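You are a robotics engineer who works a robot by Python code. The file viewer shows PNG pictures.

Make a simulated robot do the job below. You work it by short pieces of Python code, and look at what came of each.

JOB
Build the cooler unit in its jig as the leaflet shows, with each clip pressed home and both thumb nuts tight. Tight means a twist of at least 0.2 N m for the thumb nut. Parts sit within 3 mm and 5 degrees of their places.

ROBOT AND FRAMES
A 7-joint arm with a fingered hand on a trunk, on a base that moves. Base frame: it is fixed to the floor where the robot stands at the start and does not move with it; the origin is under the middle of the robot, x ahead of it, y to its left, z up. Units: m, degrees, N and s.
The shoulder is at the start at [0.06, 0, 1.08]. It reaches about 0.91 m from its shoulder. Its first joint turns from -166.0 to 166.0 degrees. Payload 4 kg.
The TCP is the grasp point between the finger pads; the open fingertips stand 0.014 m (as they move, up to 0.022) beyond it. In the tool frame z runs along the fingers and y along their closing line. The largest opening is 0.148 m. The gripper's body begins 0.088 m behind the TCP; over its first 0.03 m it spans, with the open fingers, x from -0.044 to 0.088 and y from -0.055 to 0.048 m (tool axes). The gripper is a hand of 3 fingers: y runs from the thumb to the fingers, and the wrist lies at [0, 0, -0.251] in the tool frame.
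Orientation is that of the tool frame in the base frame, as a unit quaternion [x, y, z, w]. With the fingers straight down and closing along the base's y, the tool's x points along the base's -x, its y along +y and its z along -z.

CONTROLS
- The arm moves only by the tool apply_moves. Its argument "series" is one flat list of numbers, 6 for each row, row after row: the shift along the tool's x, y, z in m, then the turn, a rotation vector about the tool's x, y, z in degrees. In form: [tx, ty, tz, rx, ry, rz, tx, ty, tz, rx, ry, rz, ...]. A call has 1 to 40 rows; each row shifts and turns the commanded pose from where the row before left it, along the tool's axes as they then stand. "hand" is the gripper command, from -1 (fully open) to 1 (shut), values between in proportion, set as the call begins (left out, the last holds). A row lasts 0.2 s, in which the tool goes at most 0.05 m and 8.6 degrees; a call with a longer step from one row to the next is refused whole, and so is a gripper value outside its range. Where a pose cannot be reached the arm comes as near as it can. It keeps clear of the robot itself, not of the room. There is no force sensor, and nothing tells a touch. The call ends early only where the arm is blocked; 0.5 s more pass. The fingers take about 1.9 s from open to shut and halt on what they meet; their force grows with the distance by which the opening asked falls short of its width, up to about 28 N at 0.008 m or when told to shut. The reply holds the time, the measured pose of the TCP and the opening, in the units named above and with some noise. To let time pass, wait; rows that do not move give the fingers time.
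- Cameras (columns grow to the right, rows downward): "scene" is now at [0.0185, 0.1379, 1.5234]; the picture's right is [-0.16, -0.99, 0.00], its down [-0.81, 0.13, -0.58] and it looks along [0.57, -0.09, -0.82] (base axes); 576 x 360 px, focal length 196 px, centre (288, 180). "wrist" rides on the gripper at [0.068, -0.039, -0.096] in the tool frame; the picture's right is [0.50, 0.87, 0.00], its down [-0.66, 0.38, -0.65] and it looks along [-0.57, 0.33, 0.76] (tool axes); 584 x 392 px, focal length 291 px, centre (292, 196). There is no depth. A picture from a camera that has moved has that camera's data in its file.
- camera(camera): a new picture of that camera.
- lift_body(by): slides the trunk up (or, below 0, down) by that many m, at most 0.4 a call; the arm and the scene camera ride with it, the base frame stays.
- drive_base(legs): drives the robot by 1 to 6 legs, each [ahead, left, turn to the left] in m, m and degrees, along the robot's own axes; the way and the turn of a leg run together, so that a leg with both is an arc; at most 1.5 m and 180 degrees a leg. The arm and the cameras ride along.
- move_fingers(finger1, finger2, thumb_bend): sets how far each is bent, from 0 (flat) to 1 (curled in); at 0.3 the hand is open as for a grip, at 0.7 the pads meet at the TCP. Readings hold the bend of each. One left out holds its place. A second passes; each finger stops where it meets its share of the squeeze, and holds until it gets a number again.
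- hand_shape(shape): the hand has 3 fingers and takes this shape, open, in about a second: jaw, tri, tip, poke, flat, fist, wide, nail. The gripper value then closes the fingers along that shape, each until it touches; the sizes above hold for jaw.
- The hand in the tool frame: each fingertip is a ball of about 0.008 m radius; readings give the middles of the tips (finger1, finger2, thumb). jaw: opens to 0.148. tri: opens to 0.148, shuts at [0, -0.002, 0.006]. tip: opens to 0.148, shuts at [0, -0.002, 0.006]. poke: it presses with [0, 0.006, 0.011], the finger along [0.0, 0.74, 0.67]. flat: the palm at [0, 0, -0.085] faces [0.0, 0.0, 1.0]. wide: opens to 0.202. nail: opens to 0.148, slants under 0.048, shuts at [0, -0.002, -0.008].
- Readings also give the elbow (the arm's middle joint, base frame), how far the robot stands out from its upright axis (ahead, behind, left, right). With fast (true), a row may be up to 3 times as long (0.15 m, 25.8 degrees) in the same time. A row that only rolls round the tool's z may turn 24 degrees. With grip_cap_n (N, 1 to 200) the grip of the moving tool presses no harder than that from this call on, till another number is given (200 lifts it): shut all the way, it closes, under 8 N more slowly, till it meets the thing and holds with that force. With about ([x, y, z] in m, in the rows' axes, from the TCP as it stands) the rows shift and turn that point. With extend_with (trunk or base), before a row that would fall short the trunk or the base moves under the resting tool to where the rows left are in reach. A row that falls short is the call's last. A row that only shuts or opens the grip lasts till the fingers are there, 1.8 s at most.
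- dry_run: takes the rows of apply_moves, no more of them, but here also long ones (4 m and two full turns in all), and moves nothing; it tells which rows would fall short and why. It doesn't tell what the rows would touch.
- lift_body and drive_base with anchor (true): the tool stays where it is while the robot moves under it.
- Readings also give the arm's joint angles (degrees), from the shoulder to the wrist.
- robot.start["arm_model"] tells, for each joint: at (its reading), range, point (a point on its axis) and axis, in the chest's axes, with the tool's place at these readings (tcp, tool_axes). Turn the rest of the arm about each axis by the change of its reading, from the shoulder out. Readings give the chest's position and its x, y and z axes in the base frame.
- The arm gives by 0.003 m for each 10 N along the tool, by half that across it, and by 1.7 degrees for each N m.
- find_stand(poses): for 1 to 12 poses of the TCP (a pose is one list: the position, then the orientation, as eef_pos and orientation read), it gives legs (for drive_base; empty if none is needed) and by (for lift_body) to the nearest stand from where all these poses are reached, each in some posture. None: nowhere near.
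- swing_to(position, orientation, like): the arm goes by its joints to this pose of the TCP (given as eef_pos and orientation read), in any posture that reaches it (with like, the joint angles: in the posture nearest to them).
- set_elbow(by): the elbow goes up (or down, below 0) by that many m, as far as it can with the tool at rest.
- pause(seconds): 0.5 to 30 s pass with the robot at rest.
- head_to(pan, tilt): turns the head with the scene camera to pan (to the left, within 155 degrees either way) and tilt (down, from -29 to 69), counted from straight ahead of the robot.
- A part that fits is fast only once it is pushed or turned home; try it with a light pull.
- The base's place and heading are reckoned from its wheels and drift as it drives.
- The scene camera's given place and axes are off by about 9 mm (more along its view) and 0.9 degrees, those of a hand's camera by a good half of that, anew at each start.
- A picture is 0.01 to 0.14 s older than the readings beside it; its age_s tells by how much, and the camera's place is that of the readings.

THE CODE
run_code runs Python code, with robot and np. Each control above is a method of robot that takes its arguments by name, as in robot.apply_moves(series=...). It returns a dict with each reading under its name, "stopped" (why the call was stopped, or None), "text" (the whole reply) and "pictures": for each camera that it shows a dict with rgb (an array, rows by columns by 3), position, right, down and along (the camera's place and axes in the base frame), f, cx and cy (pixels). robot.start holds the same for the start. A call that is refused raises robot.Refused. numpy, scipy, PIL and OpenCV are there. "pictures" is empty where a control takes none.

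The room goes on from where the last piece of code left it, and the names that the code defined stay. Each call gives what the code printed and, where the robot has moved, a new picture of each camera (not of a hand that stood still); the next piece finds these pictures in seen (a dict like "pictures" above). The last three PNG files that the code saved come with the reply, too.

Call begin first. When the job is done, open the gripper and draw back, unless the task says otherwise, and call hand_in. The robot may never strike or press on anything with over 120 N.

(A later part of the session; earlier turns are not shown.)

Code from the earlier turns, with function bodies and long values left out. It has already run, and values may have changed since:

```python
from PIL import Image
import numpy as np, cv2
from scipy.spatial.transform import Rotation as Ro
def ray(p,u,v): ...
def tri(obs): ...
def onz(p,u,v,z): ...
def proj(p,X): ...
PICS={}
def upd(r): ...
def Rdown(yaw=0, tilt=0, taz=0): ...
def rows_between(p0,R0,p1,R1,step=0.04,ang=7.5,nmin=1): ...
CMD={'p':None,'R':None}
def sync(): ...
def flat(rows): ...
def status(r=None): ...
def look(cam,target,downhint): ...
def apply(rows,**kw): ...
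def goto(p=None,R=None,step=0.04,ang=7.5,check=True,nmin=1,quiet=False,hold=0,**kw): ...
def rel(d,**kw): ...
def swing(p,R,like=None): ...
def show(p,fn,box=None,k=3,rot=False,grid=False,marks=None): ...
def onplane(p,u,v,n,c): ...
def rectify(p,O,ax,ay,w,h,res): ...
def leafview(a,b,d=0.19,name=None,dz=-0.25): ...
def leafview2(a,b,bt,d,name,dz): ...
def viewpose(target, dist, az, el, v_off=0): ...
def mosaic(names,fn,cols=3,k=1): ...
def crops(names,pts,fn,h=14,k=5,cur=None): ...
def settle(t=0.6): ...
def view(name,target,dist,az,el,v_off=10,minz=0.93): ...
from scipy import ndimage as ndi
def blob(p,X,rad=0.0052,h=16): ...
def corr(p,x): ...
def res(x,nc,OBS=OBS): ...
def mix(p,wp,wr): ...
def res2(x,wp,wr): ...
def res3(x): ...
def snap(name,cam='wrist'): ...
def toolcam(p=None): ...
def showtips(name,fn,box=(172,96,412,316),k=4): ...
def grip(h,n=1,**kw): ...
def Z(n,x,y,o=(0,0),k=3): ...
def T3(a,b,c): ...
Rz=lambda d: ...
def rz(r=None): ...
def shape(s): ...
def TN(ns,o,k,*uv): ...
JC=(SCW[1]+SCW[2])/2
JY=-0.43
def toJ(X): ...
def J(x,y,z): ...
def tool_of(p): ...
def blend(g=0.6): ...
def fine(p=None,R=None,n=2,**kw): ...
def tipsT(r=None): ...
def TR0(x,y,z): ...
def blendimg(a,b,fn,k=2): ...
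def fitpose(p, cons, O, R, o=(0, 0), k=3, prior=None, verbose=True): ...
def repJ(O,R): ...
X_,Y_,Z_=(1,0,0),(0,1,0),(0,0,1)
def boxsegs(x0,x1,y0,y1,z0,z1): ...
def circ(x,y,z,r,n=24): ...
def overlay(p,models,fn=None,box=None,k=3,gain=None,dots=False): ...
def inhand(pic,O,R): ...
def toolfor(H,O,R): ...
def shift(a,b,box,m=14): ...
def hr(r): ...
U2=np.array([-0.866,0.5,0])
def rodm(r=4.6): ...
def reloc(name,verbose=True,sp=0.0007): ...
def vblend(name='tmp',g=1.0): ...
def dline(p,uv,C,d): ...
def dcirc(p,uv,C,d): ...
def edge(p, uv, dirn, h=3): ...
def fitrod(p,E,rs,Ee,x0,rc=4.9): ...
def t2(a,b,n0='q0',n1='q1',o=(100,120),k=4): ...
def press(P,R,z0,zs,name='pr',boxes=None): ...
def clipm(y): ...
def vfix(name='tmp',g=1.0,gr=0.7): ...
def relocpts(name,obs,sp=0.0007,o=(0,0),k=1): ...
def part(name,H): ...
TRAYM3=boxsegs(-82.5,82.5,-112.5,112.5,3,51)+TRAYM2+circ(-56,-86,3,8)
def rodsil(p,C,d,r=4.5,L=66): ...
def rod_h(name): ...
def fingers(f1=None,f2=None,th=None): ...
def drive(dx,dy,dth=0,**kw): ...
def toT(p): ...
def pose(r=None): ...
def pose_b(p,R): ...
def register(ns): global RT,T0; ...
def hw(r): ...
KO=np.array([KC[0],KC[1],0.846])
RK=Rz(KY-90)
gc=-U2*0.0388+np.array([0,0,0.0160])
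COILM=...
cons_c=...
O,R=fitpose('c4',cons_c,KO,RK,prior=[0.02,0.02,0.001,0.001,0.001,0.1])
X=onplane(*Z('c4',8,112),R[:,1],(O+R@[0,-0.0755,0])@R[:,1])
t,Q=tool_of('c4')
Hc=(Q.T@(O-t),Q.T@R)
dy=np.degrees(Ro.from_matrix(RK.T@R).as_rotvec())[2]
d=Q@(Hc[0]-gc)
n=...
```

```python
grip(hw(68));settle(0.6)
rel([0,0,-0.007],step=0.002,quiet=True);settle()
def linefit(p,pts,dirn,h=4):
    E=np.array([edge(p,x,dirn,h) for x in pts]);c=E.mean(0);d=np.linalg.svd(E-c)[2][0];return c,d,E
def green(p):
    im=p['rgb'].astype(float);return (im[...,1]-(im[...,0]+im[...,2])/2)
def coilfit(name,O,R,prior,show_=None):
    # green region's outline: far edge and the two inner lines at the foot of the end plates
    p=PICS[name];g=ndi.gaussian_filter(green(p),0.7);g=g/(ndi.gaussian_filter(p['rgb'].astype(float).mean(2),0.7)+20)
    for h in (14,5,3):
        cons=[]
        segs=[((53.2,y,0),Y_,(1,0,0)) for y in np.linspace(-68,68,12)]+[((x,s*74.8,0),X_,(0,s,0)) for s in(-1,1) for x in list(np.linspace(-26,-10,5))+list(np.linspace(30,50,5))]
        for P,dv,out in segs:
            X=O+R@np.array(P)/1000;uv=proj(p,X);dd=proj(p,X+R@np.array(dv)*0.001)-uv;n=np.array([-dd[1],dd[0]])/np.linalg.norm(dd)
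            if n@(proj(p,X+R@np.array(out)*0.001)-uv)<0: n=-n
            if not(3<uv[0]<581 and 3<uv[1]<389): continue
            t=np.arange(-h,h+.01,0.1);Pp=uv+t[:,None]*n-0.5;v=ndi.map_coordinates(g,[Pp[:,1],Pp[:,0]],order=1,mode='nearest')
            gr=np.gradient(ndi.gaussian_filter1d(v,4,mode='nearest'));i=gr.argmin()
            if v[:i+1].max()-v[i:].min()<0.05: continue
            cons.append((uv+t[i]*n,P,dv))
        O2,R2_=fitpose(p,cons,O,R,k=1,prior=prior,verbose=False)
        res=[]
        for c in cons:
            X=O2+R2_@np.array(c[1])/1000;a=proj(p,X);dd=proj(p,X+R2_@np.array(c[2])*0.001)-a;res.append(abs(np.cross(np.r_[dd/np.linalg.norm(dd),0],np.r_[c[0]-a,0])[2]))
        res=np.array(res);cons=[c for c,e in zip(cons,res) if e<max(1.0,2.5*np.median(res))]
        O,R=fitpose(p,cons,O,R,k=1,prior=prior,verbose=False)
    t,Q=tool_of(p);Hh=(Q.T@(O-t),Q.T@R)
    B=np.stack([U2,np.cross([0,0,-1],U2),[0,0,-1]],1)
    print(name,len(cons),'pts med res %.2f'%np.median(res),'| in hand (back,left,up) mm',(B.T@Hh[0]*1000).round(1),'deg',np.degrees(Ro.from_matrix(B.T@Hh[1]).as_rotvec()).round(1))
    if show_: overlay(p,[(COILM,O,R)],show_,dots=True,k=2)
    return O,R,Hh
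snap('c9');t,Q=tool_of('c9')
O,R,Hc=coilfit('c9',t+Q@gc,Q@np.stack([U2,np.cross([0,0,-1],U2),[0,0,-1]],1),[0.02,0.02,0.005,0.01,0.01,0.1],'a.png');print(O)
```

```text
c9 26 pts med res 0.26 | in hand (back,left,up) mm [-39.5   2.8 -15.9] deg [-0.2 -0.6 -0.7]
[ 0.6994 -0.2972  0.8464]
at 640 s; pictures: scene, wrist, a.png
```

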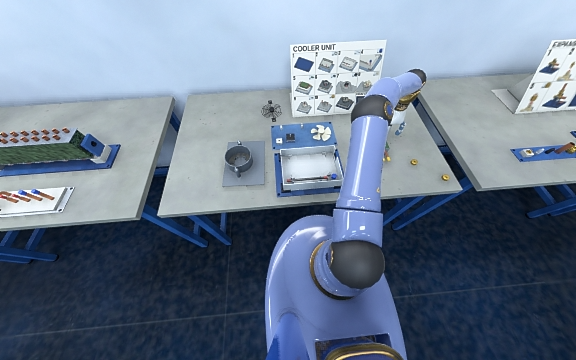

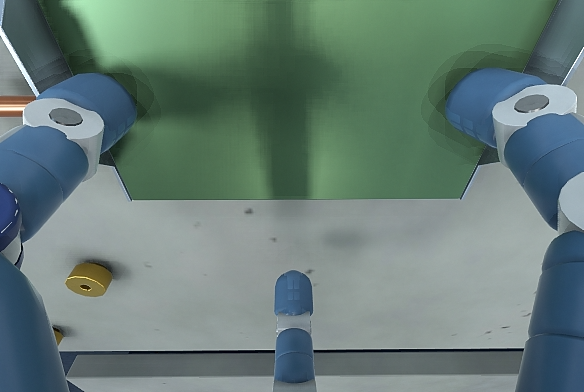

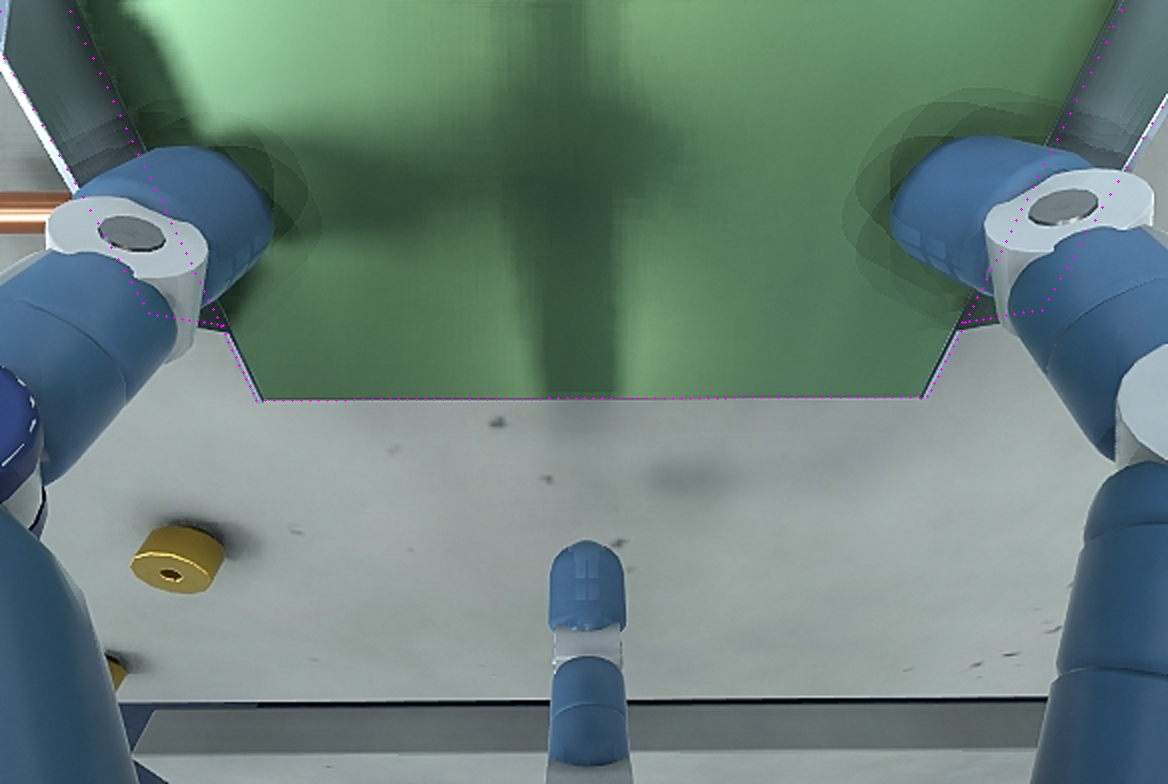

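```python
BC=np.stack([U2,np.cross([0,0,-1],U2),[0,0,-1]],1)
def recentre(Hc,dz=0):
    t,Q=CMD['p'],CMD['R'];d=Q@(Hc[0]-gc);d[2]=dz
    dy=np.degrees(Ro.from_matrix(BC.T@Hc[1]).as_rotvec())[2]
    goto(t+d,Rz(dy)@Q,step=0.003,quiet=True);settle(0.5)
def watch(n,T=2.5,name='wt'):
    global Hc
    for i in range(n):
        settle(T);snap(name);t,Q=tool_of(name);print(rz(),end=' ')
        O,R,Hc=coilfit(name,t+Q@Hc[0],Q@Hc[1],[0.02,0.02,0.01,0.1,0.1,0.1])
recentre(Hc);Hc=(gc,BC)
shape('jaw');watch(1,1.0)
rel([0,0,0.005],step=0.002,quiet=True);watch(6)
```

```text
r [76.5 82.8 77.6] z [7.7 6.  6.5] wt 28 pts med res 0.20 | in hand (back,left,up) mm [-39.9  -1.  -16.4] deg [-0.3 -0.4  0.6]
r [78.4 82.8 74.1] z [8.5 6.  8.5] wt 28 pts med res 0.29 | in hand (back,left,up) mm [-38.9   2.7 -17.1] deg [0.9 0.8 1.2]
r [79.5 82.8 74.3] z [8.3 6.  7.8] wt 29 pts med res 0.23 | in hand (back,left,up) mm [-39.5   3.  -17.5] deg [0.7 0.8 2. ]
r [78.3 82.8 75.3] z [8.  6.  7.8] wt 24 pts med res 0.15 | in hand (back,left,up) mm [-40.2   2.4 -18.8] deg [-1.3 -0.  -0.1]
r [77.  82.8 77. ] z [8.  6.  9.2] wt 27 pts med res 0.19 | in hand (back,left,up) mm [-39.8   0.3 -17.9] deg [-0.4  1.6  0.7]
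r [72.8 82.8 80.1] z [6.9 6.  8. ] wt 28 pts med res 0.20 | in hand (back,left,up) mm [-38.3  -1.4 -18. ] deg [-0.9  0.8 -0.9]
r [63.7 82.8 88.8] z [7.9 6.  5. ] wt 11 pts med res 0.10 | in hand (back,left,up) mm [-47.6  -2.2 -16.9] deg [  4.4 -14.5   1.7]
at 660 s; pictures: scene, wrist
```

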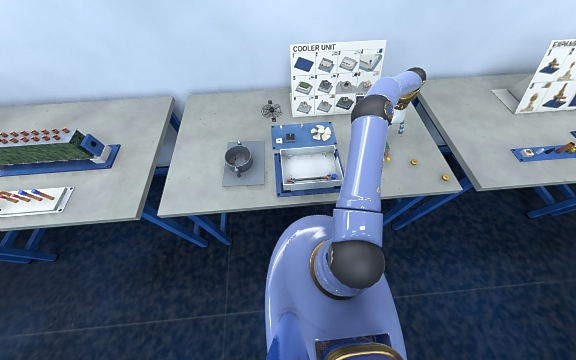

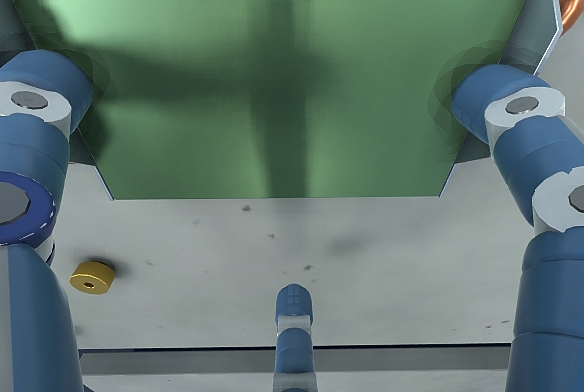

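```python
rel([0,0,-0.003],step=0.002,quiet=True);grip(hr(66));settle(0.8);rel([0,0,-0.002],step=0.002,quiet=True);settle()
snap('wt');t,Q=tool_of('wt')
best=None
for dl in (-6,0):
    O,R,Hc=coilfit('wt',t+Q@(gc+BC@[0,dl/1000,0]),Q@BC,[0.02,0.02,0.005,0.01,0.01,0.1],'a.png' if dl else 'b.png')
    if dl: keep=Hc
print(O,rz())
```

```text
wt 27 pts med res 0.18 | in hand (back,left,up) mm [-39.2  -1.5 -15.6] deg [-0.  -0.5  0. ]
wt 27 pts med res 0.21 | in hand (back,left,up) mm [-38.8  -1.3 -15.7] deg [-0.3 -0.2 -0.2]
[ 0.6976 -0.2986  0.846 ] r [66.1 65.5 66.3] z [6.2 5.6 5.5]
at 664 s; pictures: scene, wrist, a.png, b.png
```

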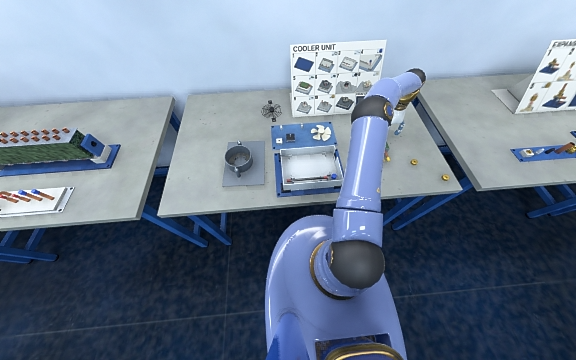

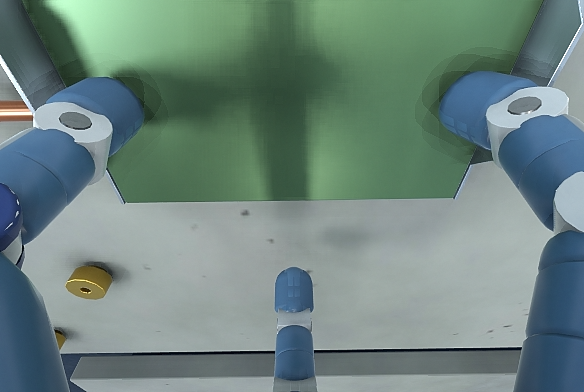

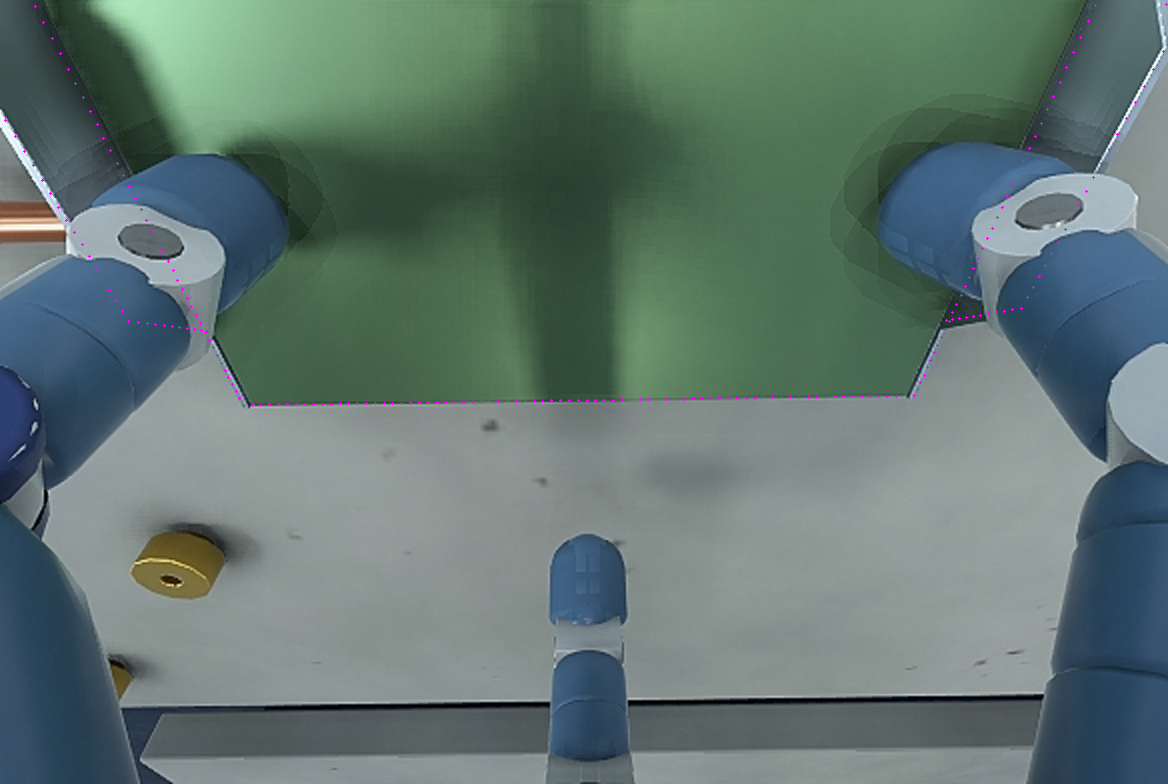

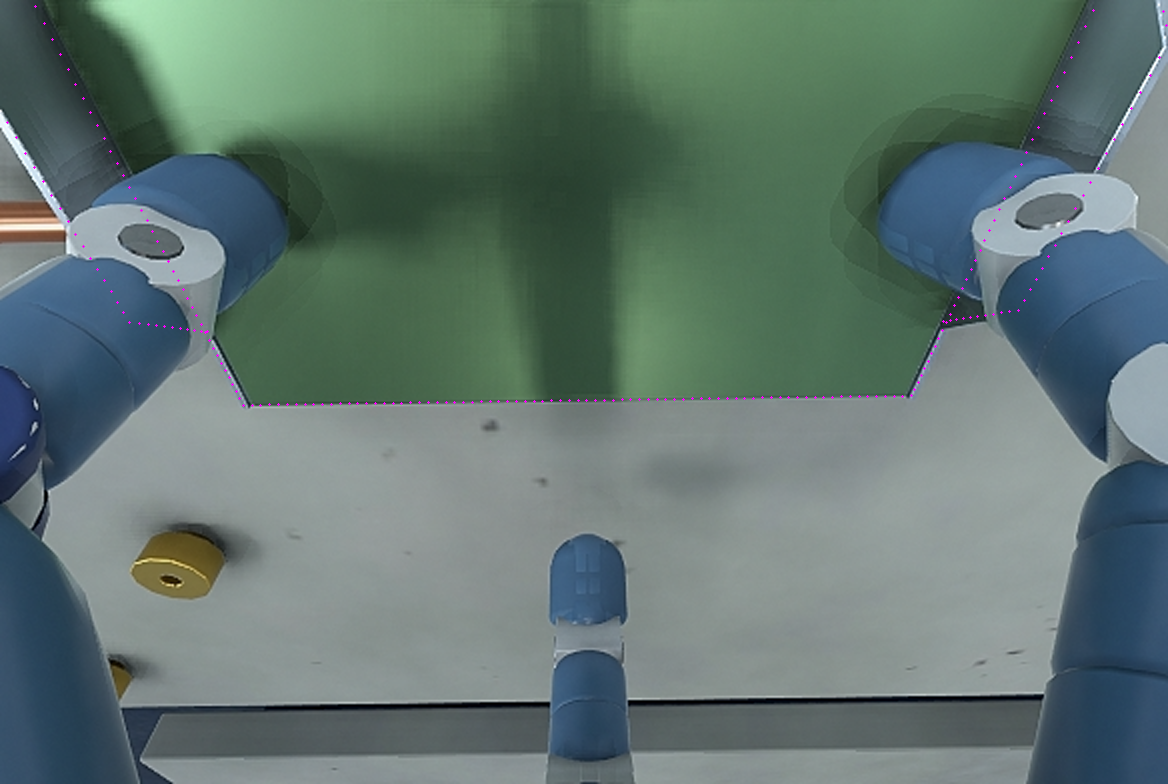

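```python
recentre(Hc);Hc=(gc,BC)
fingers(0.34,0.36,0.34);settle(0.5);print(rz())
fingers(0.28,None,0.28);watch(1,1.0)
rel([0,0,0.005],step=0.002,quiet=True);watch(7)
```

```text
r [74.4 70.8 74.8] z [6.1 5.6 6.1]
r [76.5 70.8 74.5] z [6.7 5.6 6. ] wt 29 pts med res 0.27 | in hand (back,left,up) mm [-37.5   2.1 -15.3] deg [-0.2 -0.3 -0.6]
r [76.5 70.8 74.5] z [6.7 5.6 6. ] wt 28 pts med res 0.22 | in hand (back,left,up) mm [-37.3   2.4 -15.3] deg [-0.2 -1.4 -0.7]
r [76.5 70.8 74.5] z [6.7 5.6 6. ] wt 29 pts med res 0.19 | in hand (back,left,up) mm [-37.1   2.4 -15.3] deg [-0.4 -1.1 -0.8]
r [76.5 70.8 74.5] z [6.7 5.6 6. ] wt 28 pts med res 0.24 | in hand (back,left,up) mm [-37.3   2.3 -15.2] deg [-0.2 -1.3 -0.6]
r [76.5 70.8 74.5] z [6.7 5.6 6. ] wt 29 pts med res 0.19 | in hand (back,left,up) mm [-37.1   2.3 -15.3] deg [-0.2 -1.1 -0.7]
r [76.5 70.8 74.5] z [6.7 5.6 6. ] wt 29 pts med res 0.22 | in hand (back,left,up) mm [-37.1   2.4 -15.3] deg [-0.3 -1.1 -0.8]
r [76.5 70.8 74.5] z [6.7 5.6 6. ] wt 28 pts med res 0.22 | in hand (back,left,up) mm [-37.3   2.3 -15.3] deg [-0.2 -1.3 -0.7]
r [76.5 70.8 74.5] z [6.7 5.6 6. ] wt 29 pts med res 0.21 | in hand (back,left,up) mm [-37.2   2.4 -15.3] deg [-0.4 -1.2 -0.8]
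at 687 s; pictures: scene, wrist
```

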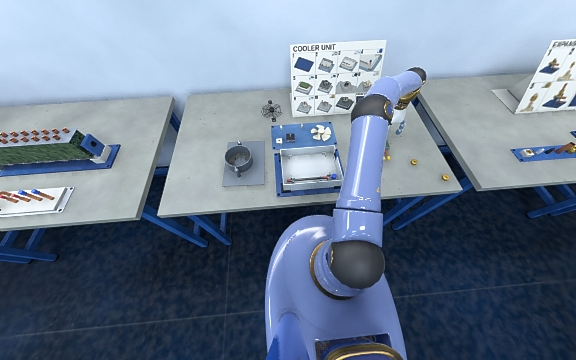

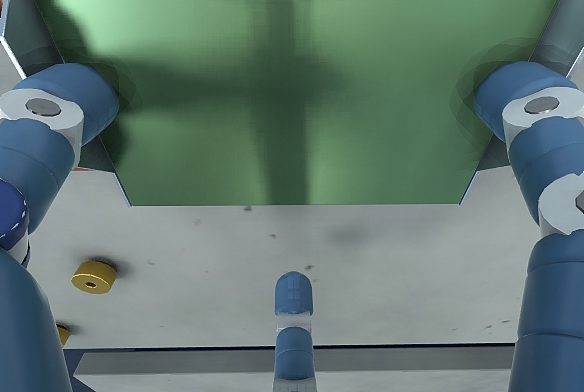

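```python
rel([0,0,0.015],step=0.003,quiet=True);watch(1,0.6)
assert abs(Hc[0][2]-0.0153)<0.002
rel([0,0,0.05],step=0.006,quiet=True);watch(1,0.6)
assert abs(Hc[0][2]-0.0153)<0.002
KT=J(21.7,-0.3,29)     # top of the coil when seated
goto(*toolfor(Hc,KT+[0,0,0.058],Rz(JY)),step=0.012,ang=4);watch(1,0.8,'c10');reloc('c10')
overlay('c10',[(TRAYM3,JC,Rz(JY)),(COILM,*part('c10',Hc))],'a.png',dots=True)
```

```text
r [76.5 70.8 74.5] z [6.7 5.6 6. ] wt 29 pts med res 0.20 | in hand (back,left,up) mm [-37.4   2.2 -15.2] deg [-0.1 -1.4 -0.6]
r [76.5 70.8 74.5] z [6.7 5.6 6. ] wt 27 pts med res 0.22 | in hand (back,left,up) mm [-37.5   2.5 -15.3] deg [-0.3 -1.7 -0.7]
t 698 p [0.6153 0.0094 0.9279] z-axis [-0.033  0.005 -0.999] yaw -29.6 grip 0.1171 bend [0.33, 0.36, 0.34] | err mm [ 1.   0.6 -1.2] deg [-0.   0.2  0.1]
r [76.5 70.8 74.5] z [6.7 5.6 6. ] c10 28 pts med res 0.18 | in hand (back,left,up) mm [-36.8   1.7 -15.7] deg [ 0.6 -2.1 -0. ]
c10 2 landmarks, shift mm [-0.6 -0.2  0. ] res [-0.1  0.   0.1 -0.1]
at 699 s; pictures: scene, wrist, a.png
```

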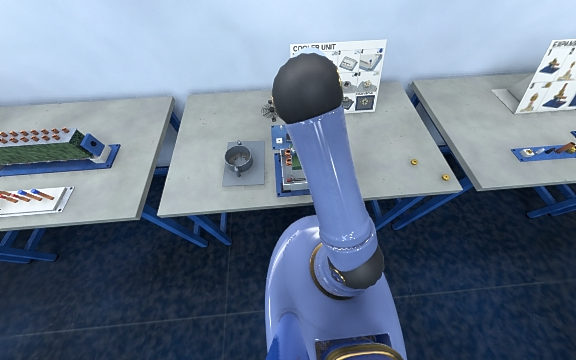

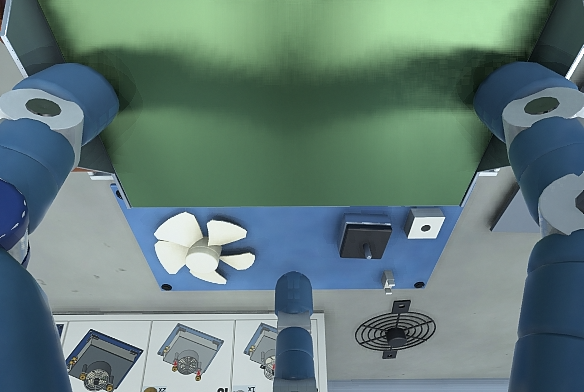

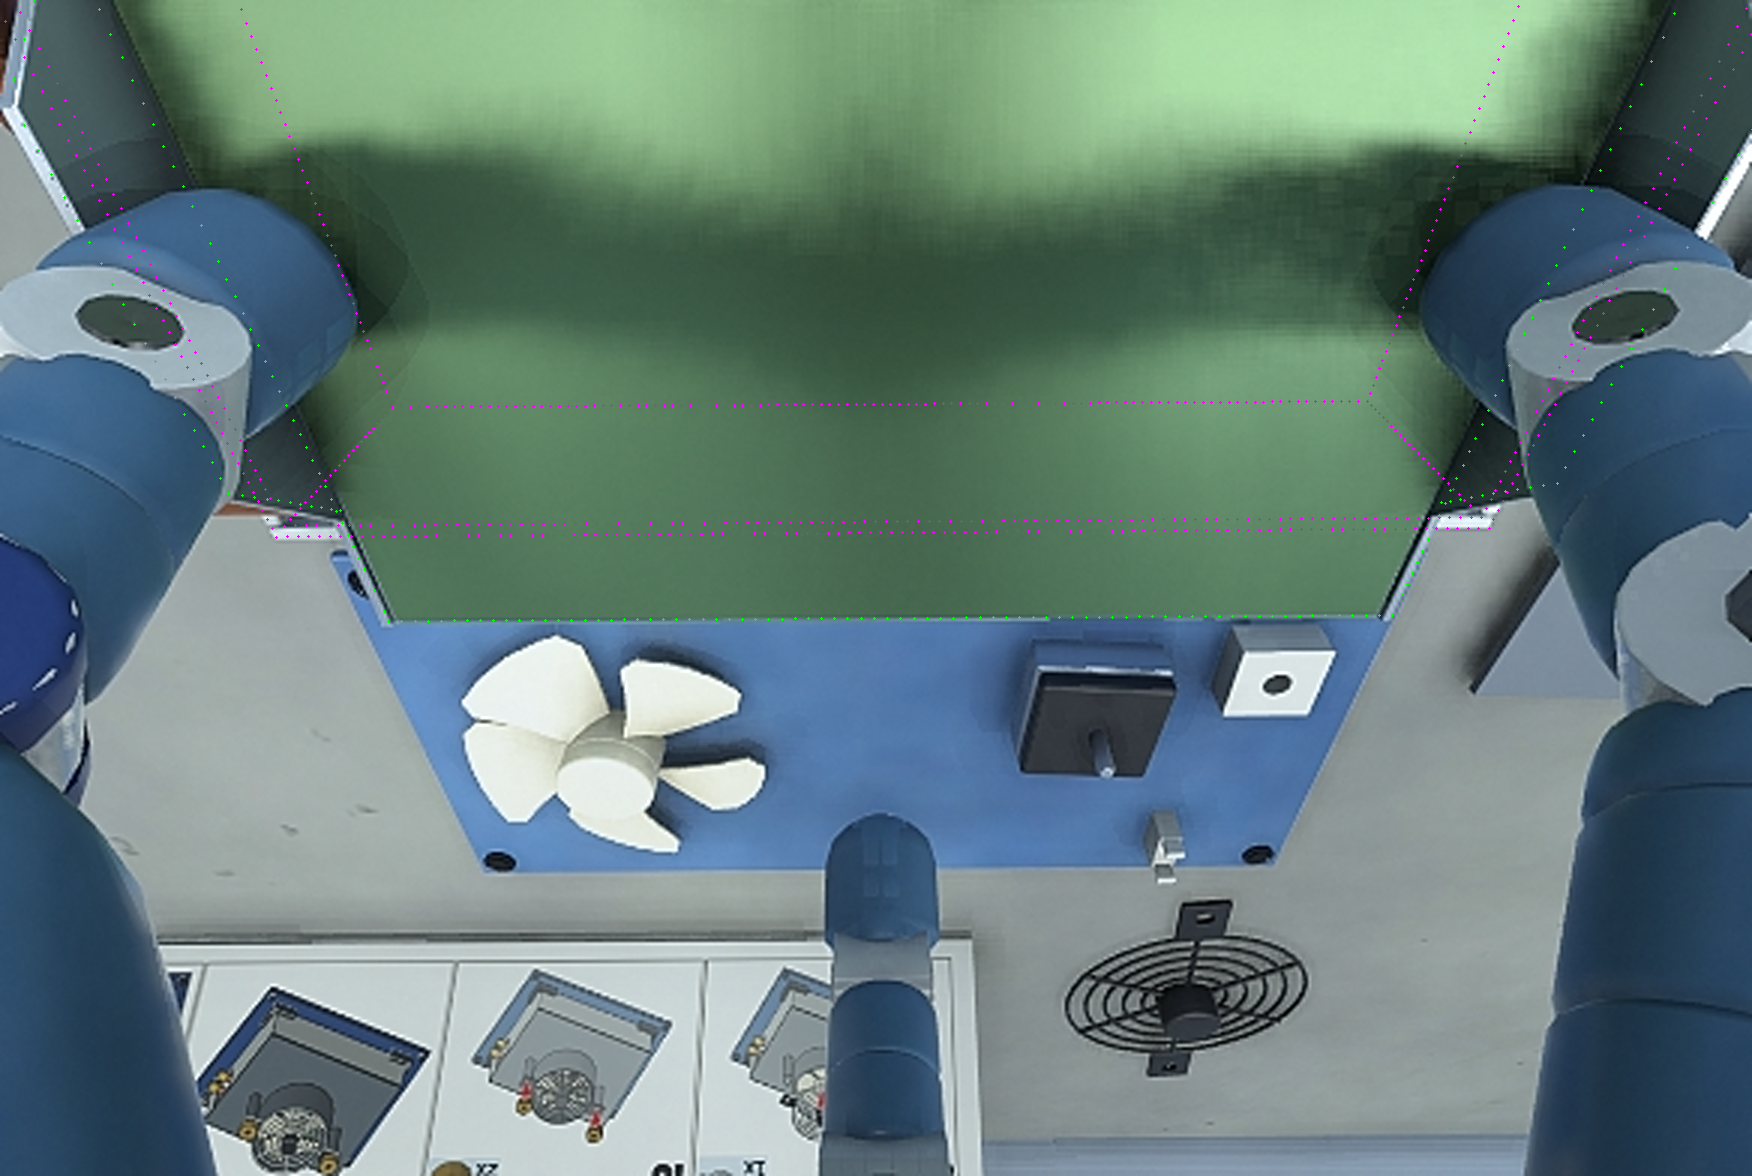

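```python
import inspect
status()
print(Hc)
```

```text
t 699 p [0.6153 0.0091 0.9279] z-axis [-0.034  0.006 -0.999] yaw -29.7 grip 0.1171 bend [0.33, 0.36, 0.34] | err mm [ 1.   0.3 -1.2] deg [ 0.   0.3 -0. ]
(array([ 0.0327, -0.017 ,  0.0157]), array([[-0.8656,  0.4999,  0.0271],
       [ 0.4992,  0.866 , -0.0281],
       [-0.0375, -0.0108, -0.9992]]))
at 699 s; pictures: none, as the robot has not moved
```

```python
watch(1,0.6,'c11')
O,R=part('c11',Hc);repJ(O,R)
print(toJ(KT))
overlay('c11',[(COILM,O,R),(TRAYM3,JC,Rz(JY))],'a.png',dots=True,k=2)
snap('s11','scene');show('s11','b.png',k=2)
```

```text
r [76.5 70.8 74.5] z [6.7 5.6 6. ] c11 29 pts med res 0.16 | in hand (back,left,up) mm [-36.8   1.7 -15.6] deg [ 0.6 -2.1 -0.1]
in jig frame [23.7 -0.9 86. ] rot [ 0.87 -0.09  0.58]
[21.7 -0.3 29. ]
at 700 s; pictures: scene, wrist, a.png, b.png
```

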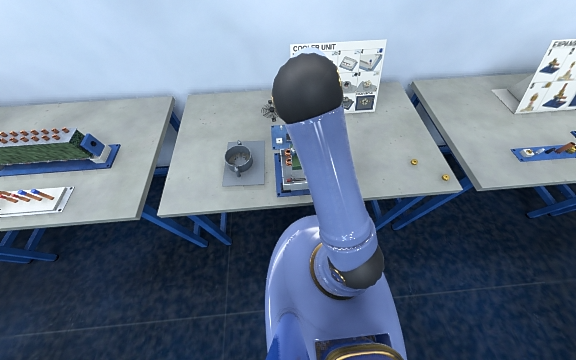

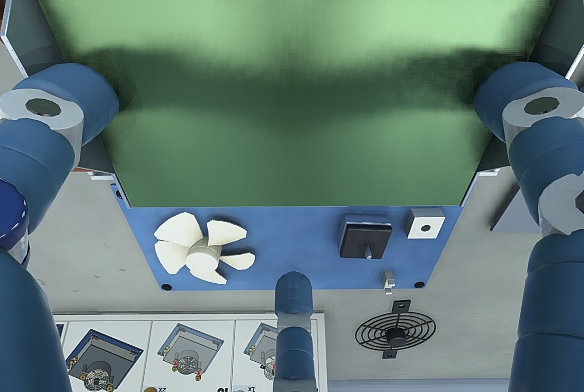

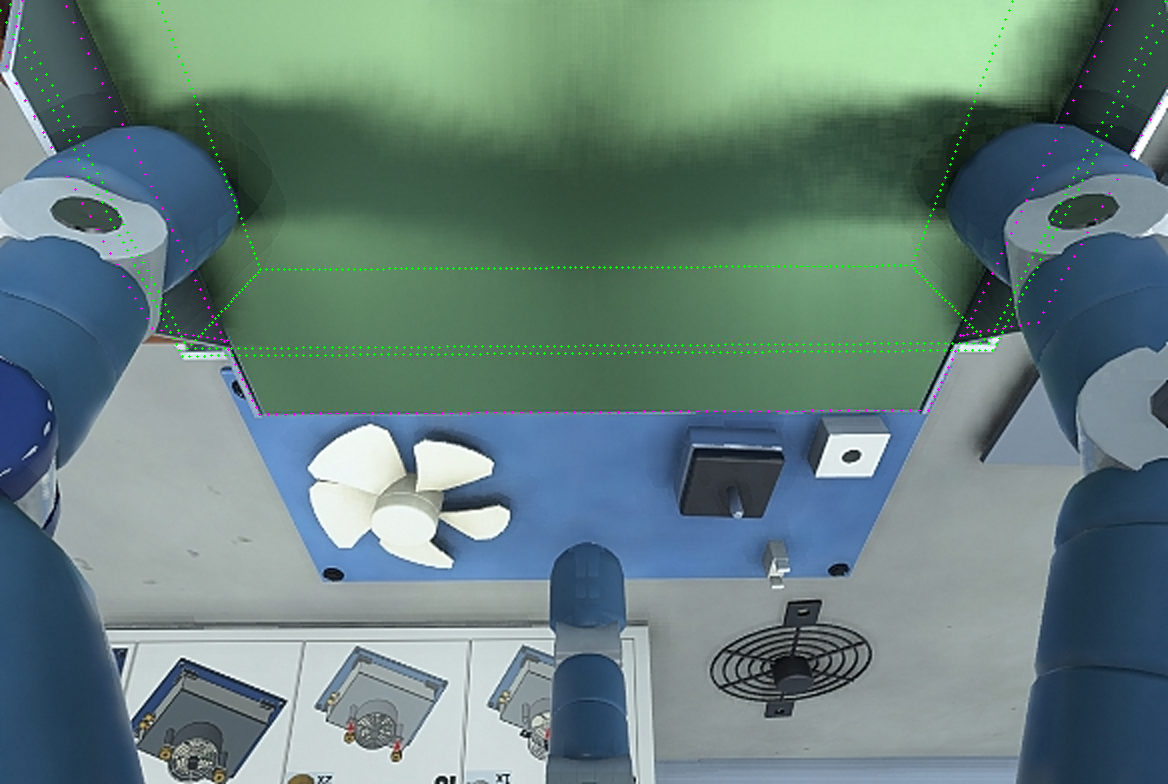

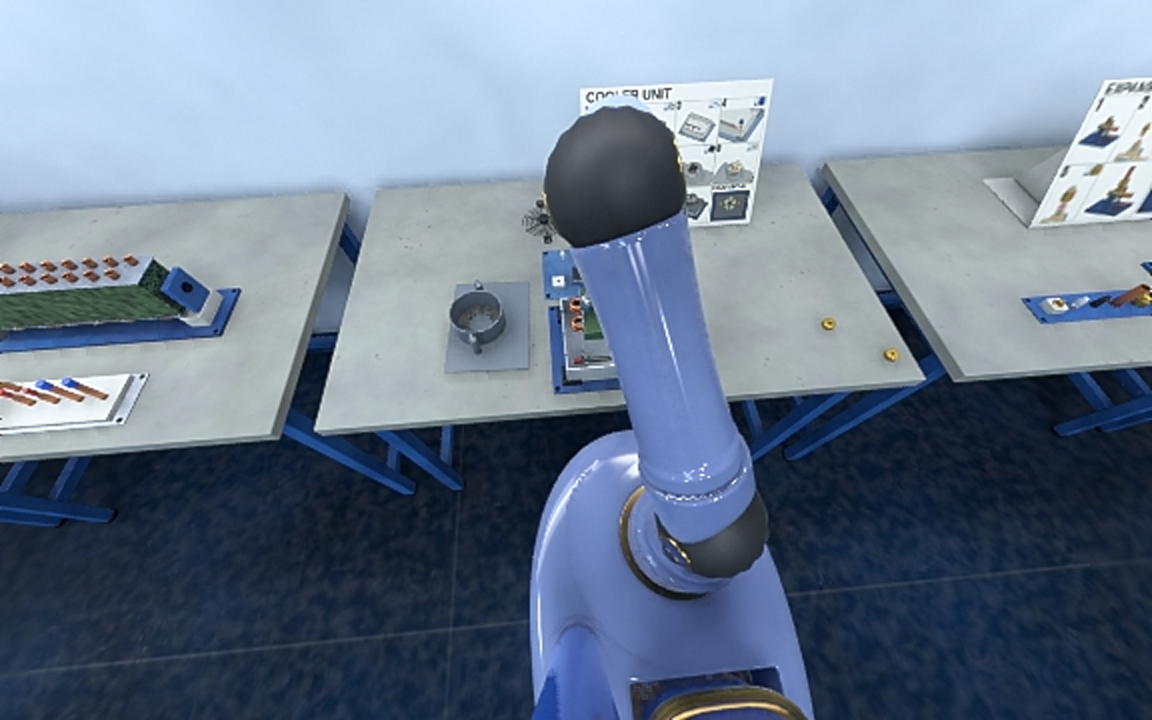

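```python
B=np.stack([U2,np.cross([0,0,-1],U2),[0,0,-1]],1)
Hav=(B@np.array([-37.1,2.0,-15.5])/1000, B@Ro.from_rotvec(np.radians([0.2,-1.8,-0.3])).as_matrix())
print(Hav,Hc)
def place(H,O,R,corr=np.zeros(3),**kw):
    t,Q=toolfor(H,O,R);return goto(t+corr,Q,**kw)
place(Hav,KT+[-0.0008,0,0.035],Rz(JY),step=0.006)
watch(1,0.6,'c12');repJ(*part('c12',Hc));repJ(*part('c12',Hav))
place(Hav,KT+[-0.0008,0,0.018],Rz(JY),step=0.005)
watch(1,0.6,'c13');repJ(*part('c13',Hc));repJ(*part('c13',Hav))
overlay('c13',[(COILM,*part('c13',Hc)),(TRAYM3,JC,Rz(JY))],'a.png',dots=True,k=2)
```

```text
(array([ 0.0331, -0.0168,  0.0155]), array([[-0.8682,  0.4955,  0.0255],
       [ 0.4952,  0.8686, -0.0187],
       [-0.0314, -0.0036, -0.9995]])) (array([ 0.0327, -0.0169,  0.0156]), array([[-0.866 ,  0.4994,  0.0265],
       [ 0.4988,  0.8663, -0.0268],
       [-0.0364, -0.0099, -0.9993]]))
t 701 p [0.6134 0.0099 0.9054] z-axis [-0.031 -0.002 -1.   ] yaw -30.3 grip 0.1171 bend [0.33, 0.36, 0.34] | err mm [ 0.3  0.8 -0.9] deg [ 0.1 -0.  -0.2]
r [76.5 70.8 74.5] z [6.7 5.6 6. ] c12 29 pts med res 0.15 | in hand (back,left,up) mm [-36.8   1.7 -15.6] deg [ 0.6 -2.1 -0.1]
in jig frame [22.  -0.5 63.1] rot [ 0.33 -0.25  0.06]
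in jig frame [21.7 -0.2 63.2] rot [-0.07  0.1  -0.18]
t 703 p [0.6141 0.0093 0.889 ] z-axis [-0.031 -0.002 -1.   ] yaw -30.3 grip 0.1171 bend [0.33, 0.36, 0.34] | err mm [ 1.   0.2 -0.3] deg [ 0.1 -0.  -0.2]
r [76.5 70.8 74.5] z [6.7 5.6 6. ] c13 27 pts med res 0.21 | in hand (back,left,up) mm [-36.7   1.9 -15.6] deg [ 0.4 -2.1 -0.1]
in jig frame [23.1 -0.1 46.2] rot [ 0.11 -0.26  0.04]
in jig frame [22.7 -0.1 46.4] rot [-0.08  0.05 -0.14]
at 703 s; pictures: scene, wrist, a.png
```

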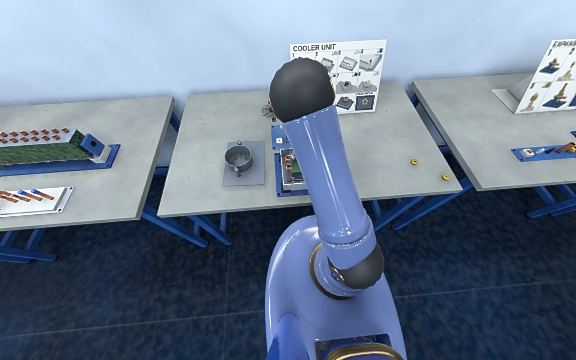

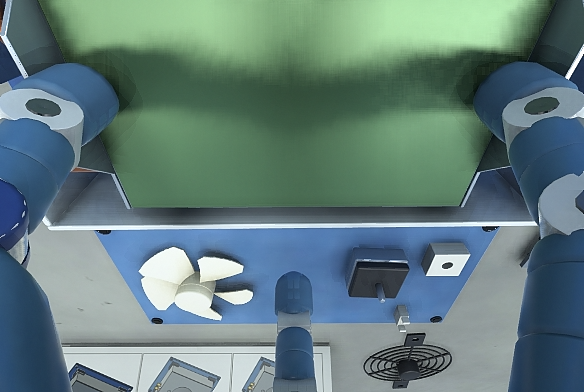

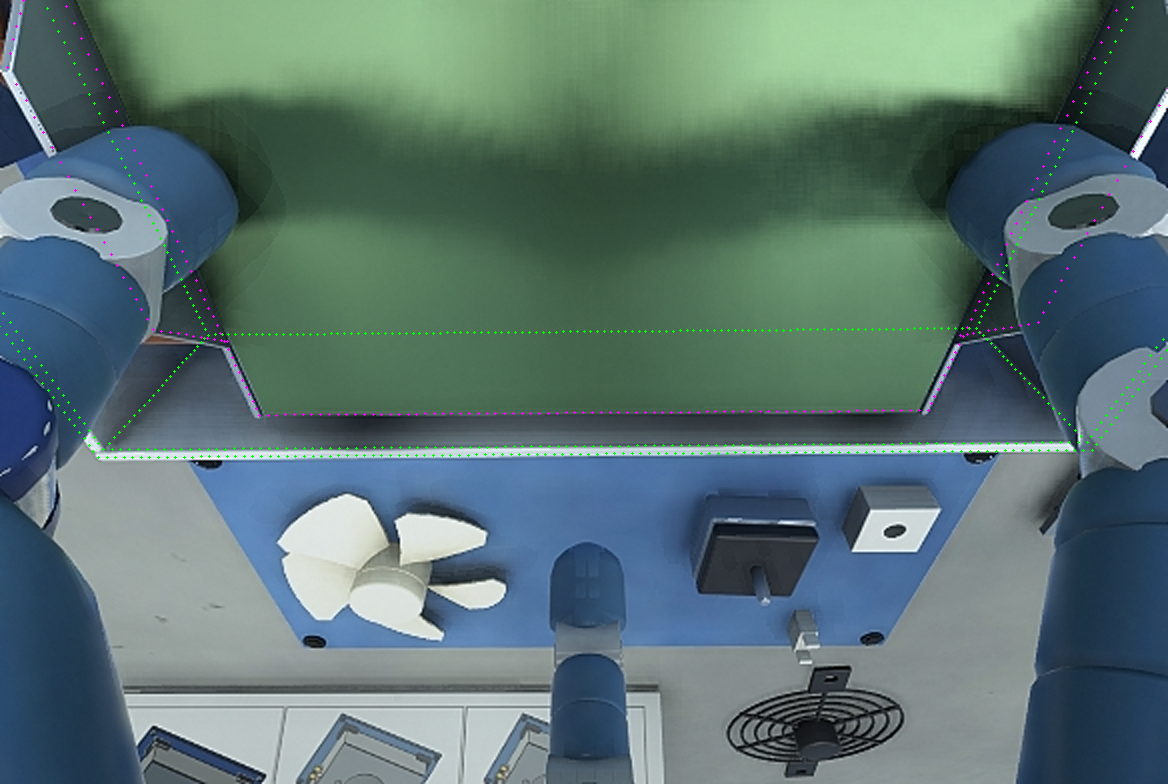

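```python
for dz in (13,9,5,2):
    place(Hav,KT+[-0.0013,0,dz/1000],Rz(JY),step=0.003,quiet=True,check=False)
    watch(1,0.5,'c14');repJ(*part('c14',Hc))
    h=B.T@Hc[0]*1000
    if abs(h[2]+15.6)>1.0: print('shift');break
overlay('c14',[(COILM,*part('c14',Hc)),(TRAYM3,JC,Rz(JY))],'a.png',dots=True,k=2)
```

```text
r [76.5 70.8 74.5] z [6.7 5.6 6. ] c14 28 pts med res 0.30 | in hand (back,left,up) mm [-36.4   1.8 -15.7] deg [ 0.5 -2.2 -0.1]
in jig frame [22.  -1.2 41.8] rot [ 0.26 -0.23  0.06]
r [76.5 70.8 74.5] z [6.7 5.6 6. ] c14 28 pts med res 0.30 | in hand (back,left,up) mm [-36.1   1.8 -15.6] deg [ 0.7 -4.3  0. ]
in jig frame [21.9 -0.1 37. ] rot [ 0.48 -2.22  0.37]
r [77.8 70.8 74.5] z [6.8 5.6 6. ] c14 29 pts med res 0.31 | in hand (back,left,up) mm [-36.5   2.  -15.5] deg [ 0.4 -7.9  0.1]
in jig frame [21.1  0.  33.5] rot [ 0.25 -5.85  0.33]
r [76.5 70.8 74.5] z [7.3 5.6 6. ] c14 29 pts med res 0.18 | in hand (back,left,up) mm [-36.4   1.9 -15.6] deg [ 0.7 -3.3  0.1]
in jig frame [22.5 -0.5 30.3] rot [ 0.43 -1.32  0.3 ]
at 709 s; pictures: scene, wrist, a.png
```

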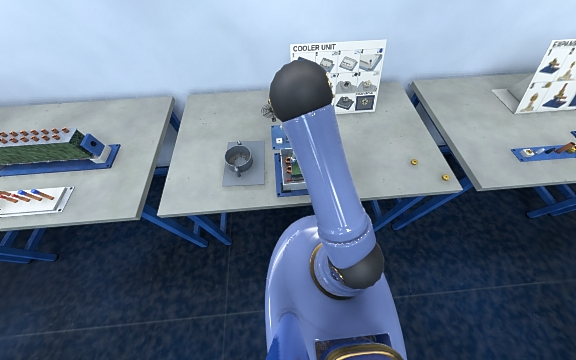

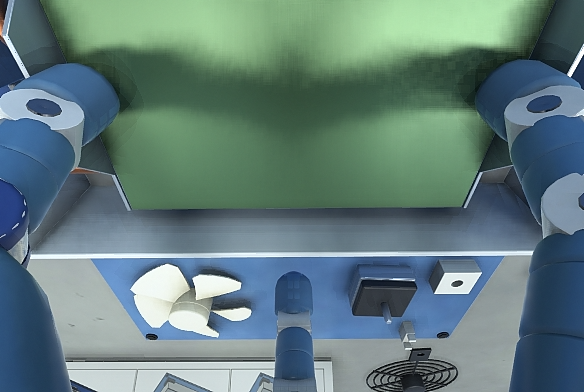

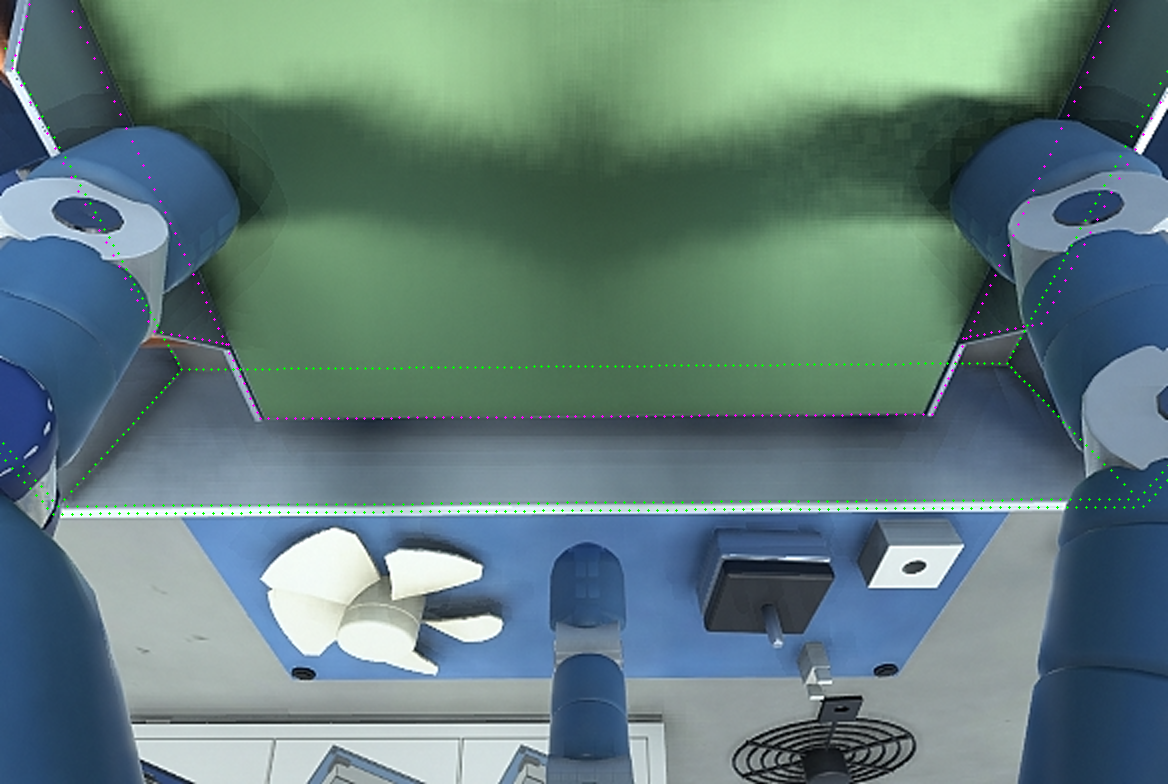

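```python
place(Hav,KT+[-0.0015,0,0.0003],Rz(JY),step=0.003,quiet=True,check=False)
watch(1,0.5,'c15');repJ(*part('c15',Hc))
fingers(0.38,None,0.38);print(rz())
watch(1,0.5,'c16');repJ(*part('c16',Hc))
rel([0,0,0.03],step=0.008);settle(0.5);snap('c17')
O,R=part('c16',Hc)
O,R,_=coilfit('c17',O,R,[0.02,0.02,0.01,0.1,0.1,0.1]);repJ(O,R)
overlay('c17',[(COILM,KT,Rz(JY)),(TRAYM3,JC,Rz(JY))],'a.png',dots=True,k=2)
```

```text
r [76.5 70.8 74.5] z [7.3 5.6 6. ] c15 28 pts med res 0.37 | in hand (back,left,up) mm [-36.6   2.  -15.7] deg [ 0.7 -2.4  0.1]
in jig frame [21.2 -0.7 29.4] rot [ 0.54 -0.35  0.32]
r [76.5 70.8 67.1] z [5.5 5.6 5.4]
r [76.5 70.8 67.1] z [5.5 5.6 5.4] c16 27 pts med res 0.32 | in hand (back,left,up) mm [-36.8   0.7 -16.1] deg [ 1.6 -3.4  1. ]
in jig frame [20.6 -1.4 27.7] rot [ 1.39 -1.36  1.15]
t 712 p [0.6134 0.0099 0.9019] z-axis [-0.033 -0.001 -0.999] yaw -30.3 grip 0.1093 bend [0.33, 0.36, 0.37] | err mm [1.  0.8 0.3] deg [ 0.1  0.1 -0.2]
c17 29 pts med res 0.18 | in hand (back,left,up) mm [-35.6   1.9 -45.3] deg [ 0.7 -2.7  0.2]
in jig frame [21.7 -0.3 29.5] rot [ 0.48 -0.79  0.24]
at 713 s; pictures: scene, wrist, a.png
```

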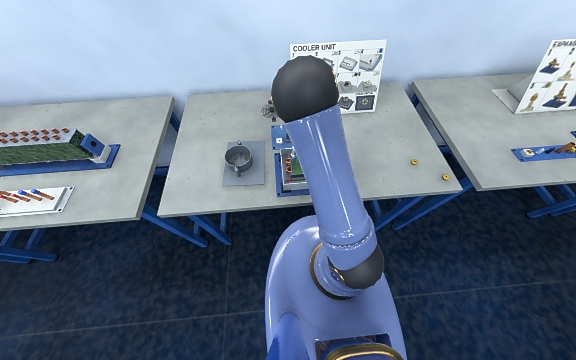

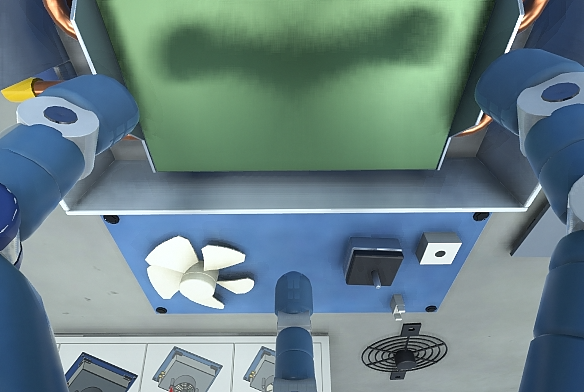

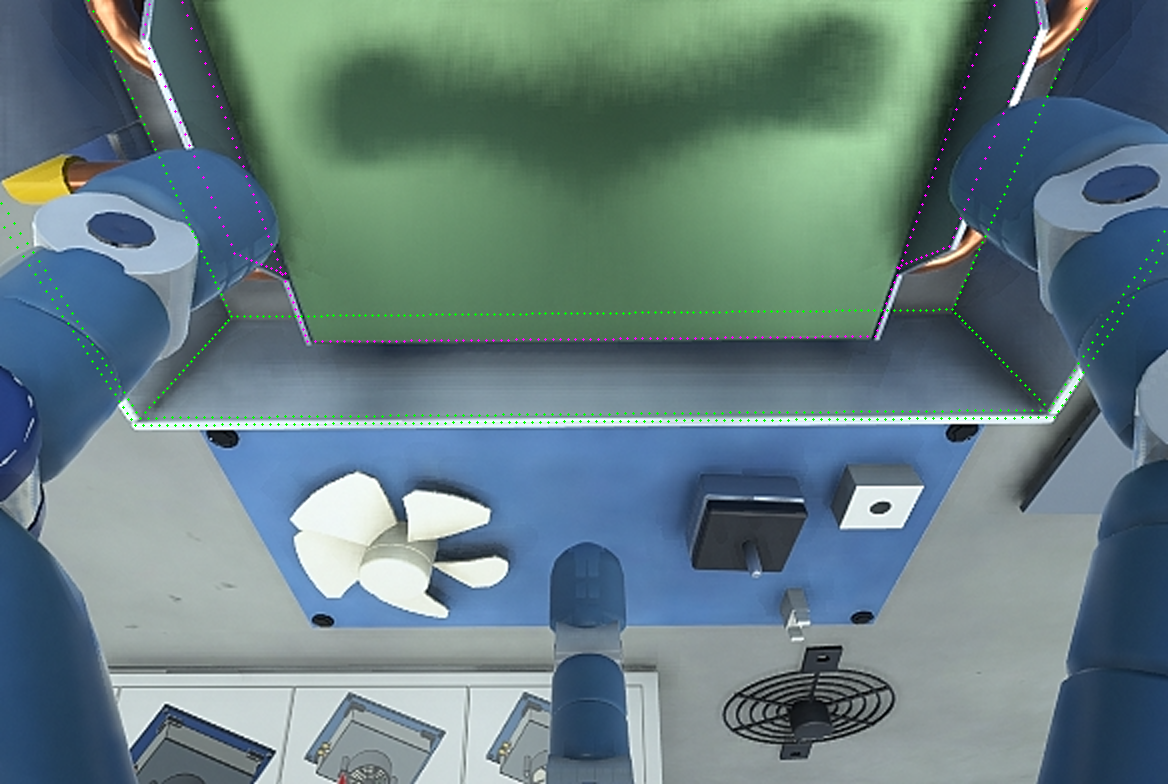

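```python
rel([0,0,0.06],step=0.02,quiet=True)
grip(-1)
print(list(PICS.keys()))
import glob;print(sorted(glob.glob('*.png')))
```

```text
['body', 'w1', 's1', 'L1', 'L2', 'L4', 'L3', 'L5', 'L6', 'c0', 'c1', 'c2', 'c3', 'c4', 'c5', 'c6', 'c7', 'c8', 'tmp', 'd0', 'd1', 'd2', 'd3', 'd4', 'd5', 'd6', 'd7', 'd8', 'd9', 'd10', 'd12', 'd13', 'd14', 'g1', 'g2', 't3', 't0', 't1', 't2', 'wideo', 'wide0.4', 'wide0.7', 'trio', 'tri0.4', 'tri0.7', 'tipo', 'tip0.4', 'tip0.7', 'nailo', 'nail0.4', 'nail0.7', 'b0', 'b0.1', 'b0.2', 'b0.5', 'b0.8', 'b1.0', 'poke', 'flat', 'fist', 'p0', 'p1', 'p2', 'l0', 'l1', 'l2', 'tp0', 'tp1', 'tp2', 'tp3', 's', 'ref', 'now', 'j0', 'j1', 'r0', 'r1', 'r2', 'r3', 'r4', 'r5', 'n37', 'n34', 'm35', 'm33', 'm31', 'm0', 'q0', 'q1', 'pr0', 'pr50', 'pr47', 'pr44', 'pr41', 'pr38', 'pr35', 'after', 'q2', 'q3', 'q4', 'u0', 'u1', 'h0', 'h1', 'h2', 'h3', 'h4', 'h5', 'h6', 'n10', 'n7', 'n5', 'n3', 'n1', 'h7', 'h8', 'h9', 'pr56', 'pr54', 'pr51', 'pr48', 'pr45', 'pr43', 'h10', 'h11', 'h12', 'v0', 'v1', 'v2', 'v3', 'v4', 'v5', 'v6', 'w0', 'tq0', 'tq56', 'tq52', 'tq48', 'tq45', 'w2', 'x0', 'x2', 'x3', 'x4', 'x5', 'x9', 'rl0', 'rl50', 'rl45', 'rl41', 'rr0', 'rr50', 'rr45', 'rr41', 'j2', 'b1', 'k0', 'k1', 'k2', 'k3', 'k4', 'k5', 'y0', 'y1', 'y2', 'y3', 'y4', 'c80', 'c81', 'c82', 'c83', 'c9', 'wt', 'c10', 'c11', 's11', 'c12', 'c13', 'c14', 'c15', 'c16', 'c17']
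['a.png', 'b.png', 'c.png', 'scene0.png', 'wrist0.png']
at 715 s; pictures: scene, wrist
```

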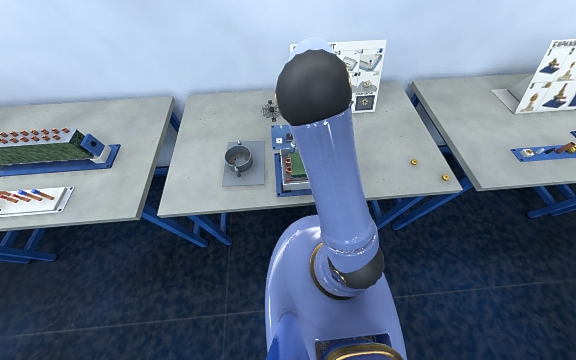

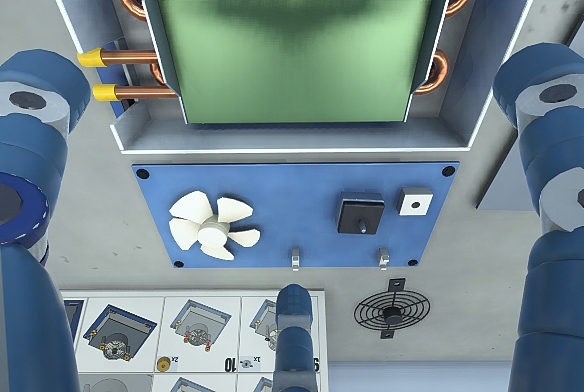

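```python
ims=[]
for n in ['L2','L3','L4','L5','L6']:
    im=PICS[n]['rgb'];ims.append(np.ascontiguousarray(im[::-1,::-1]))
def big(im,k=2): return cv2.resize(im,None,fx=k,fy=k,interpolation=cv2.INTER_CUBIC)
Image.fromarray(np.vstack([big(ims[0]),big(ims[1])])).save('a.png')
Image.fromarray(np.vstack([big(ims[2]),big(ims[3])])).save('b.png')
Image.fromarray(big(ims[4])).save('c.png')
```

```text
at 715 s; pictures: a.png, b.png, c.png
```

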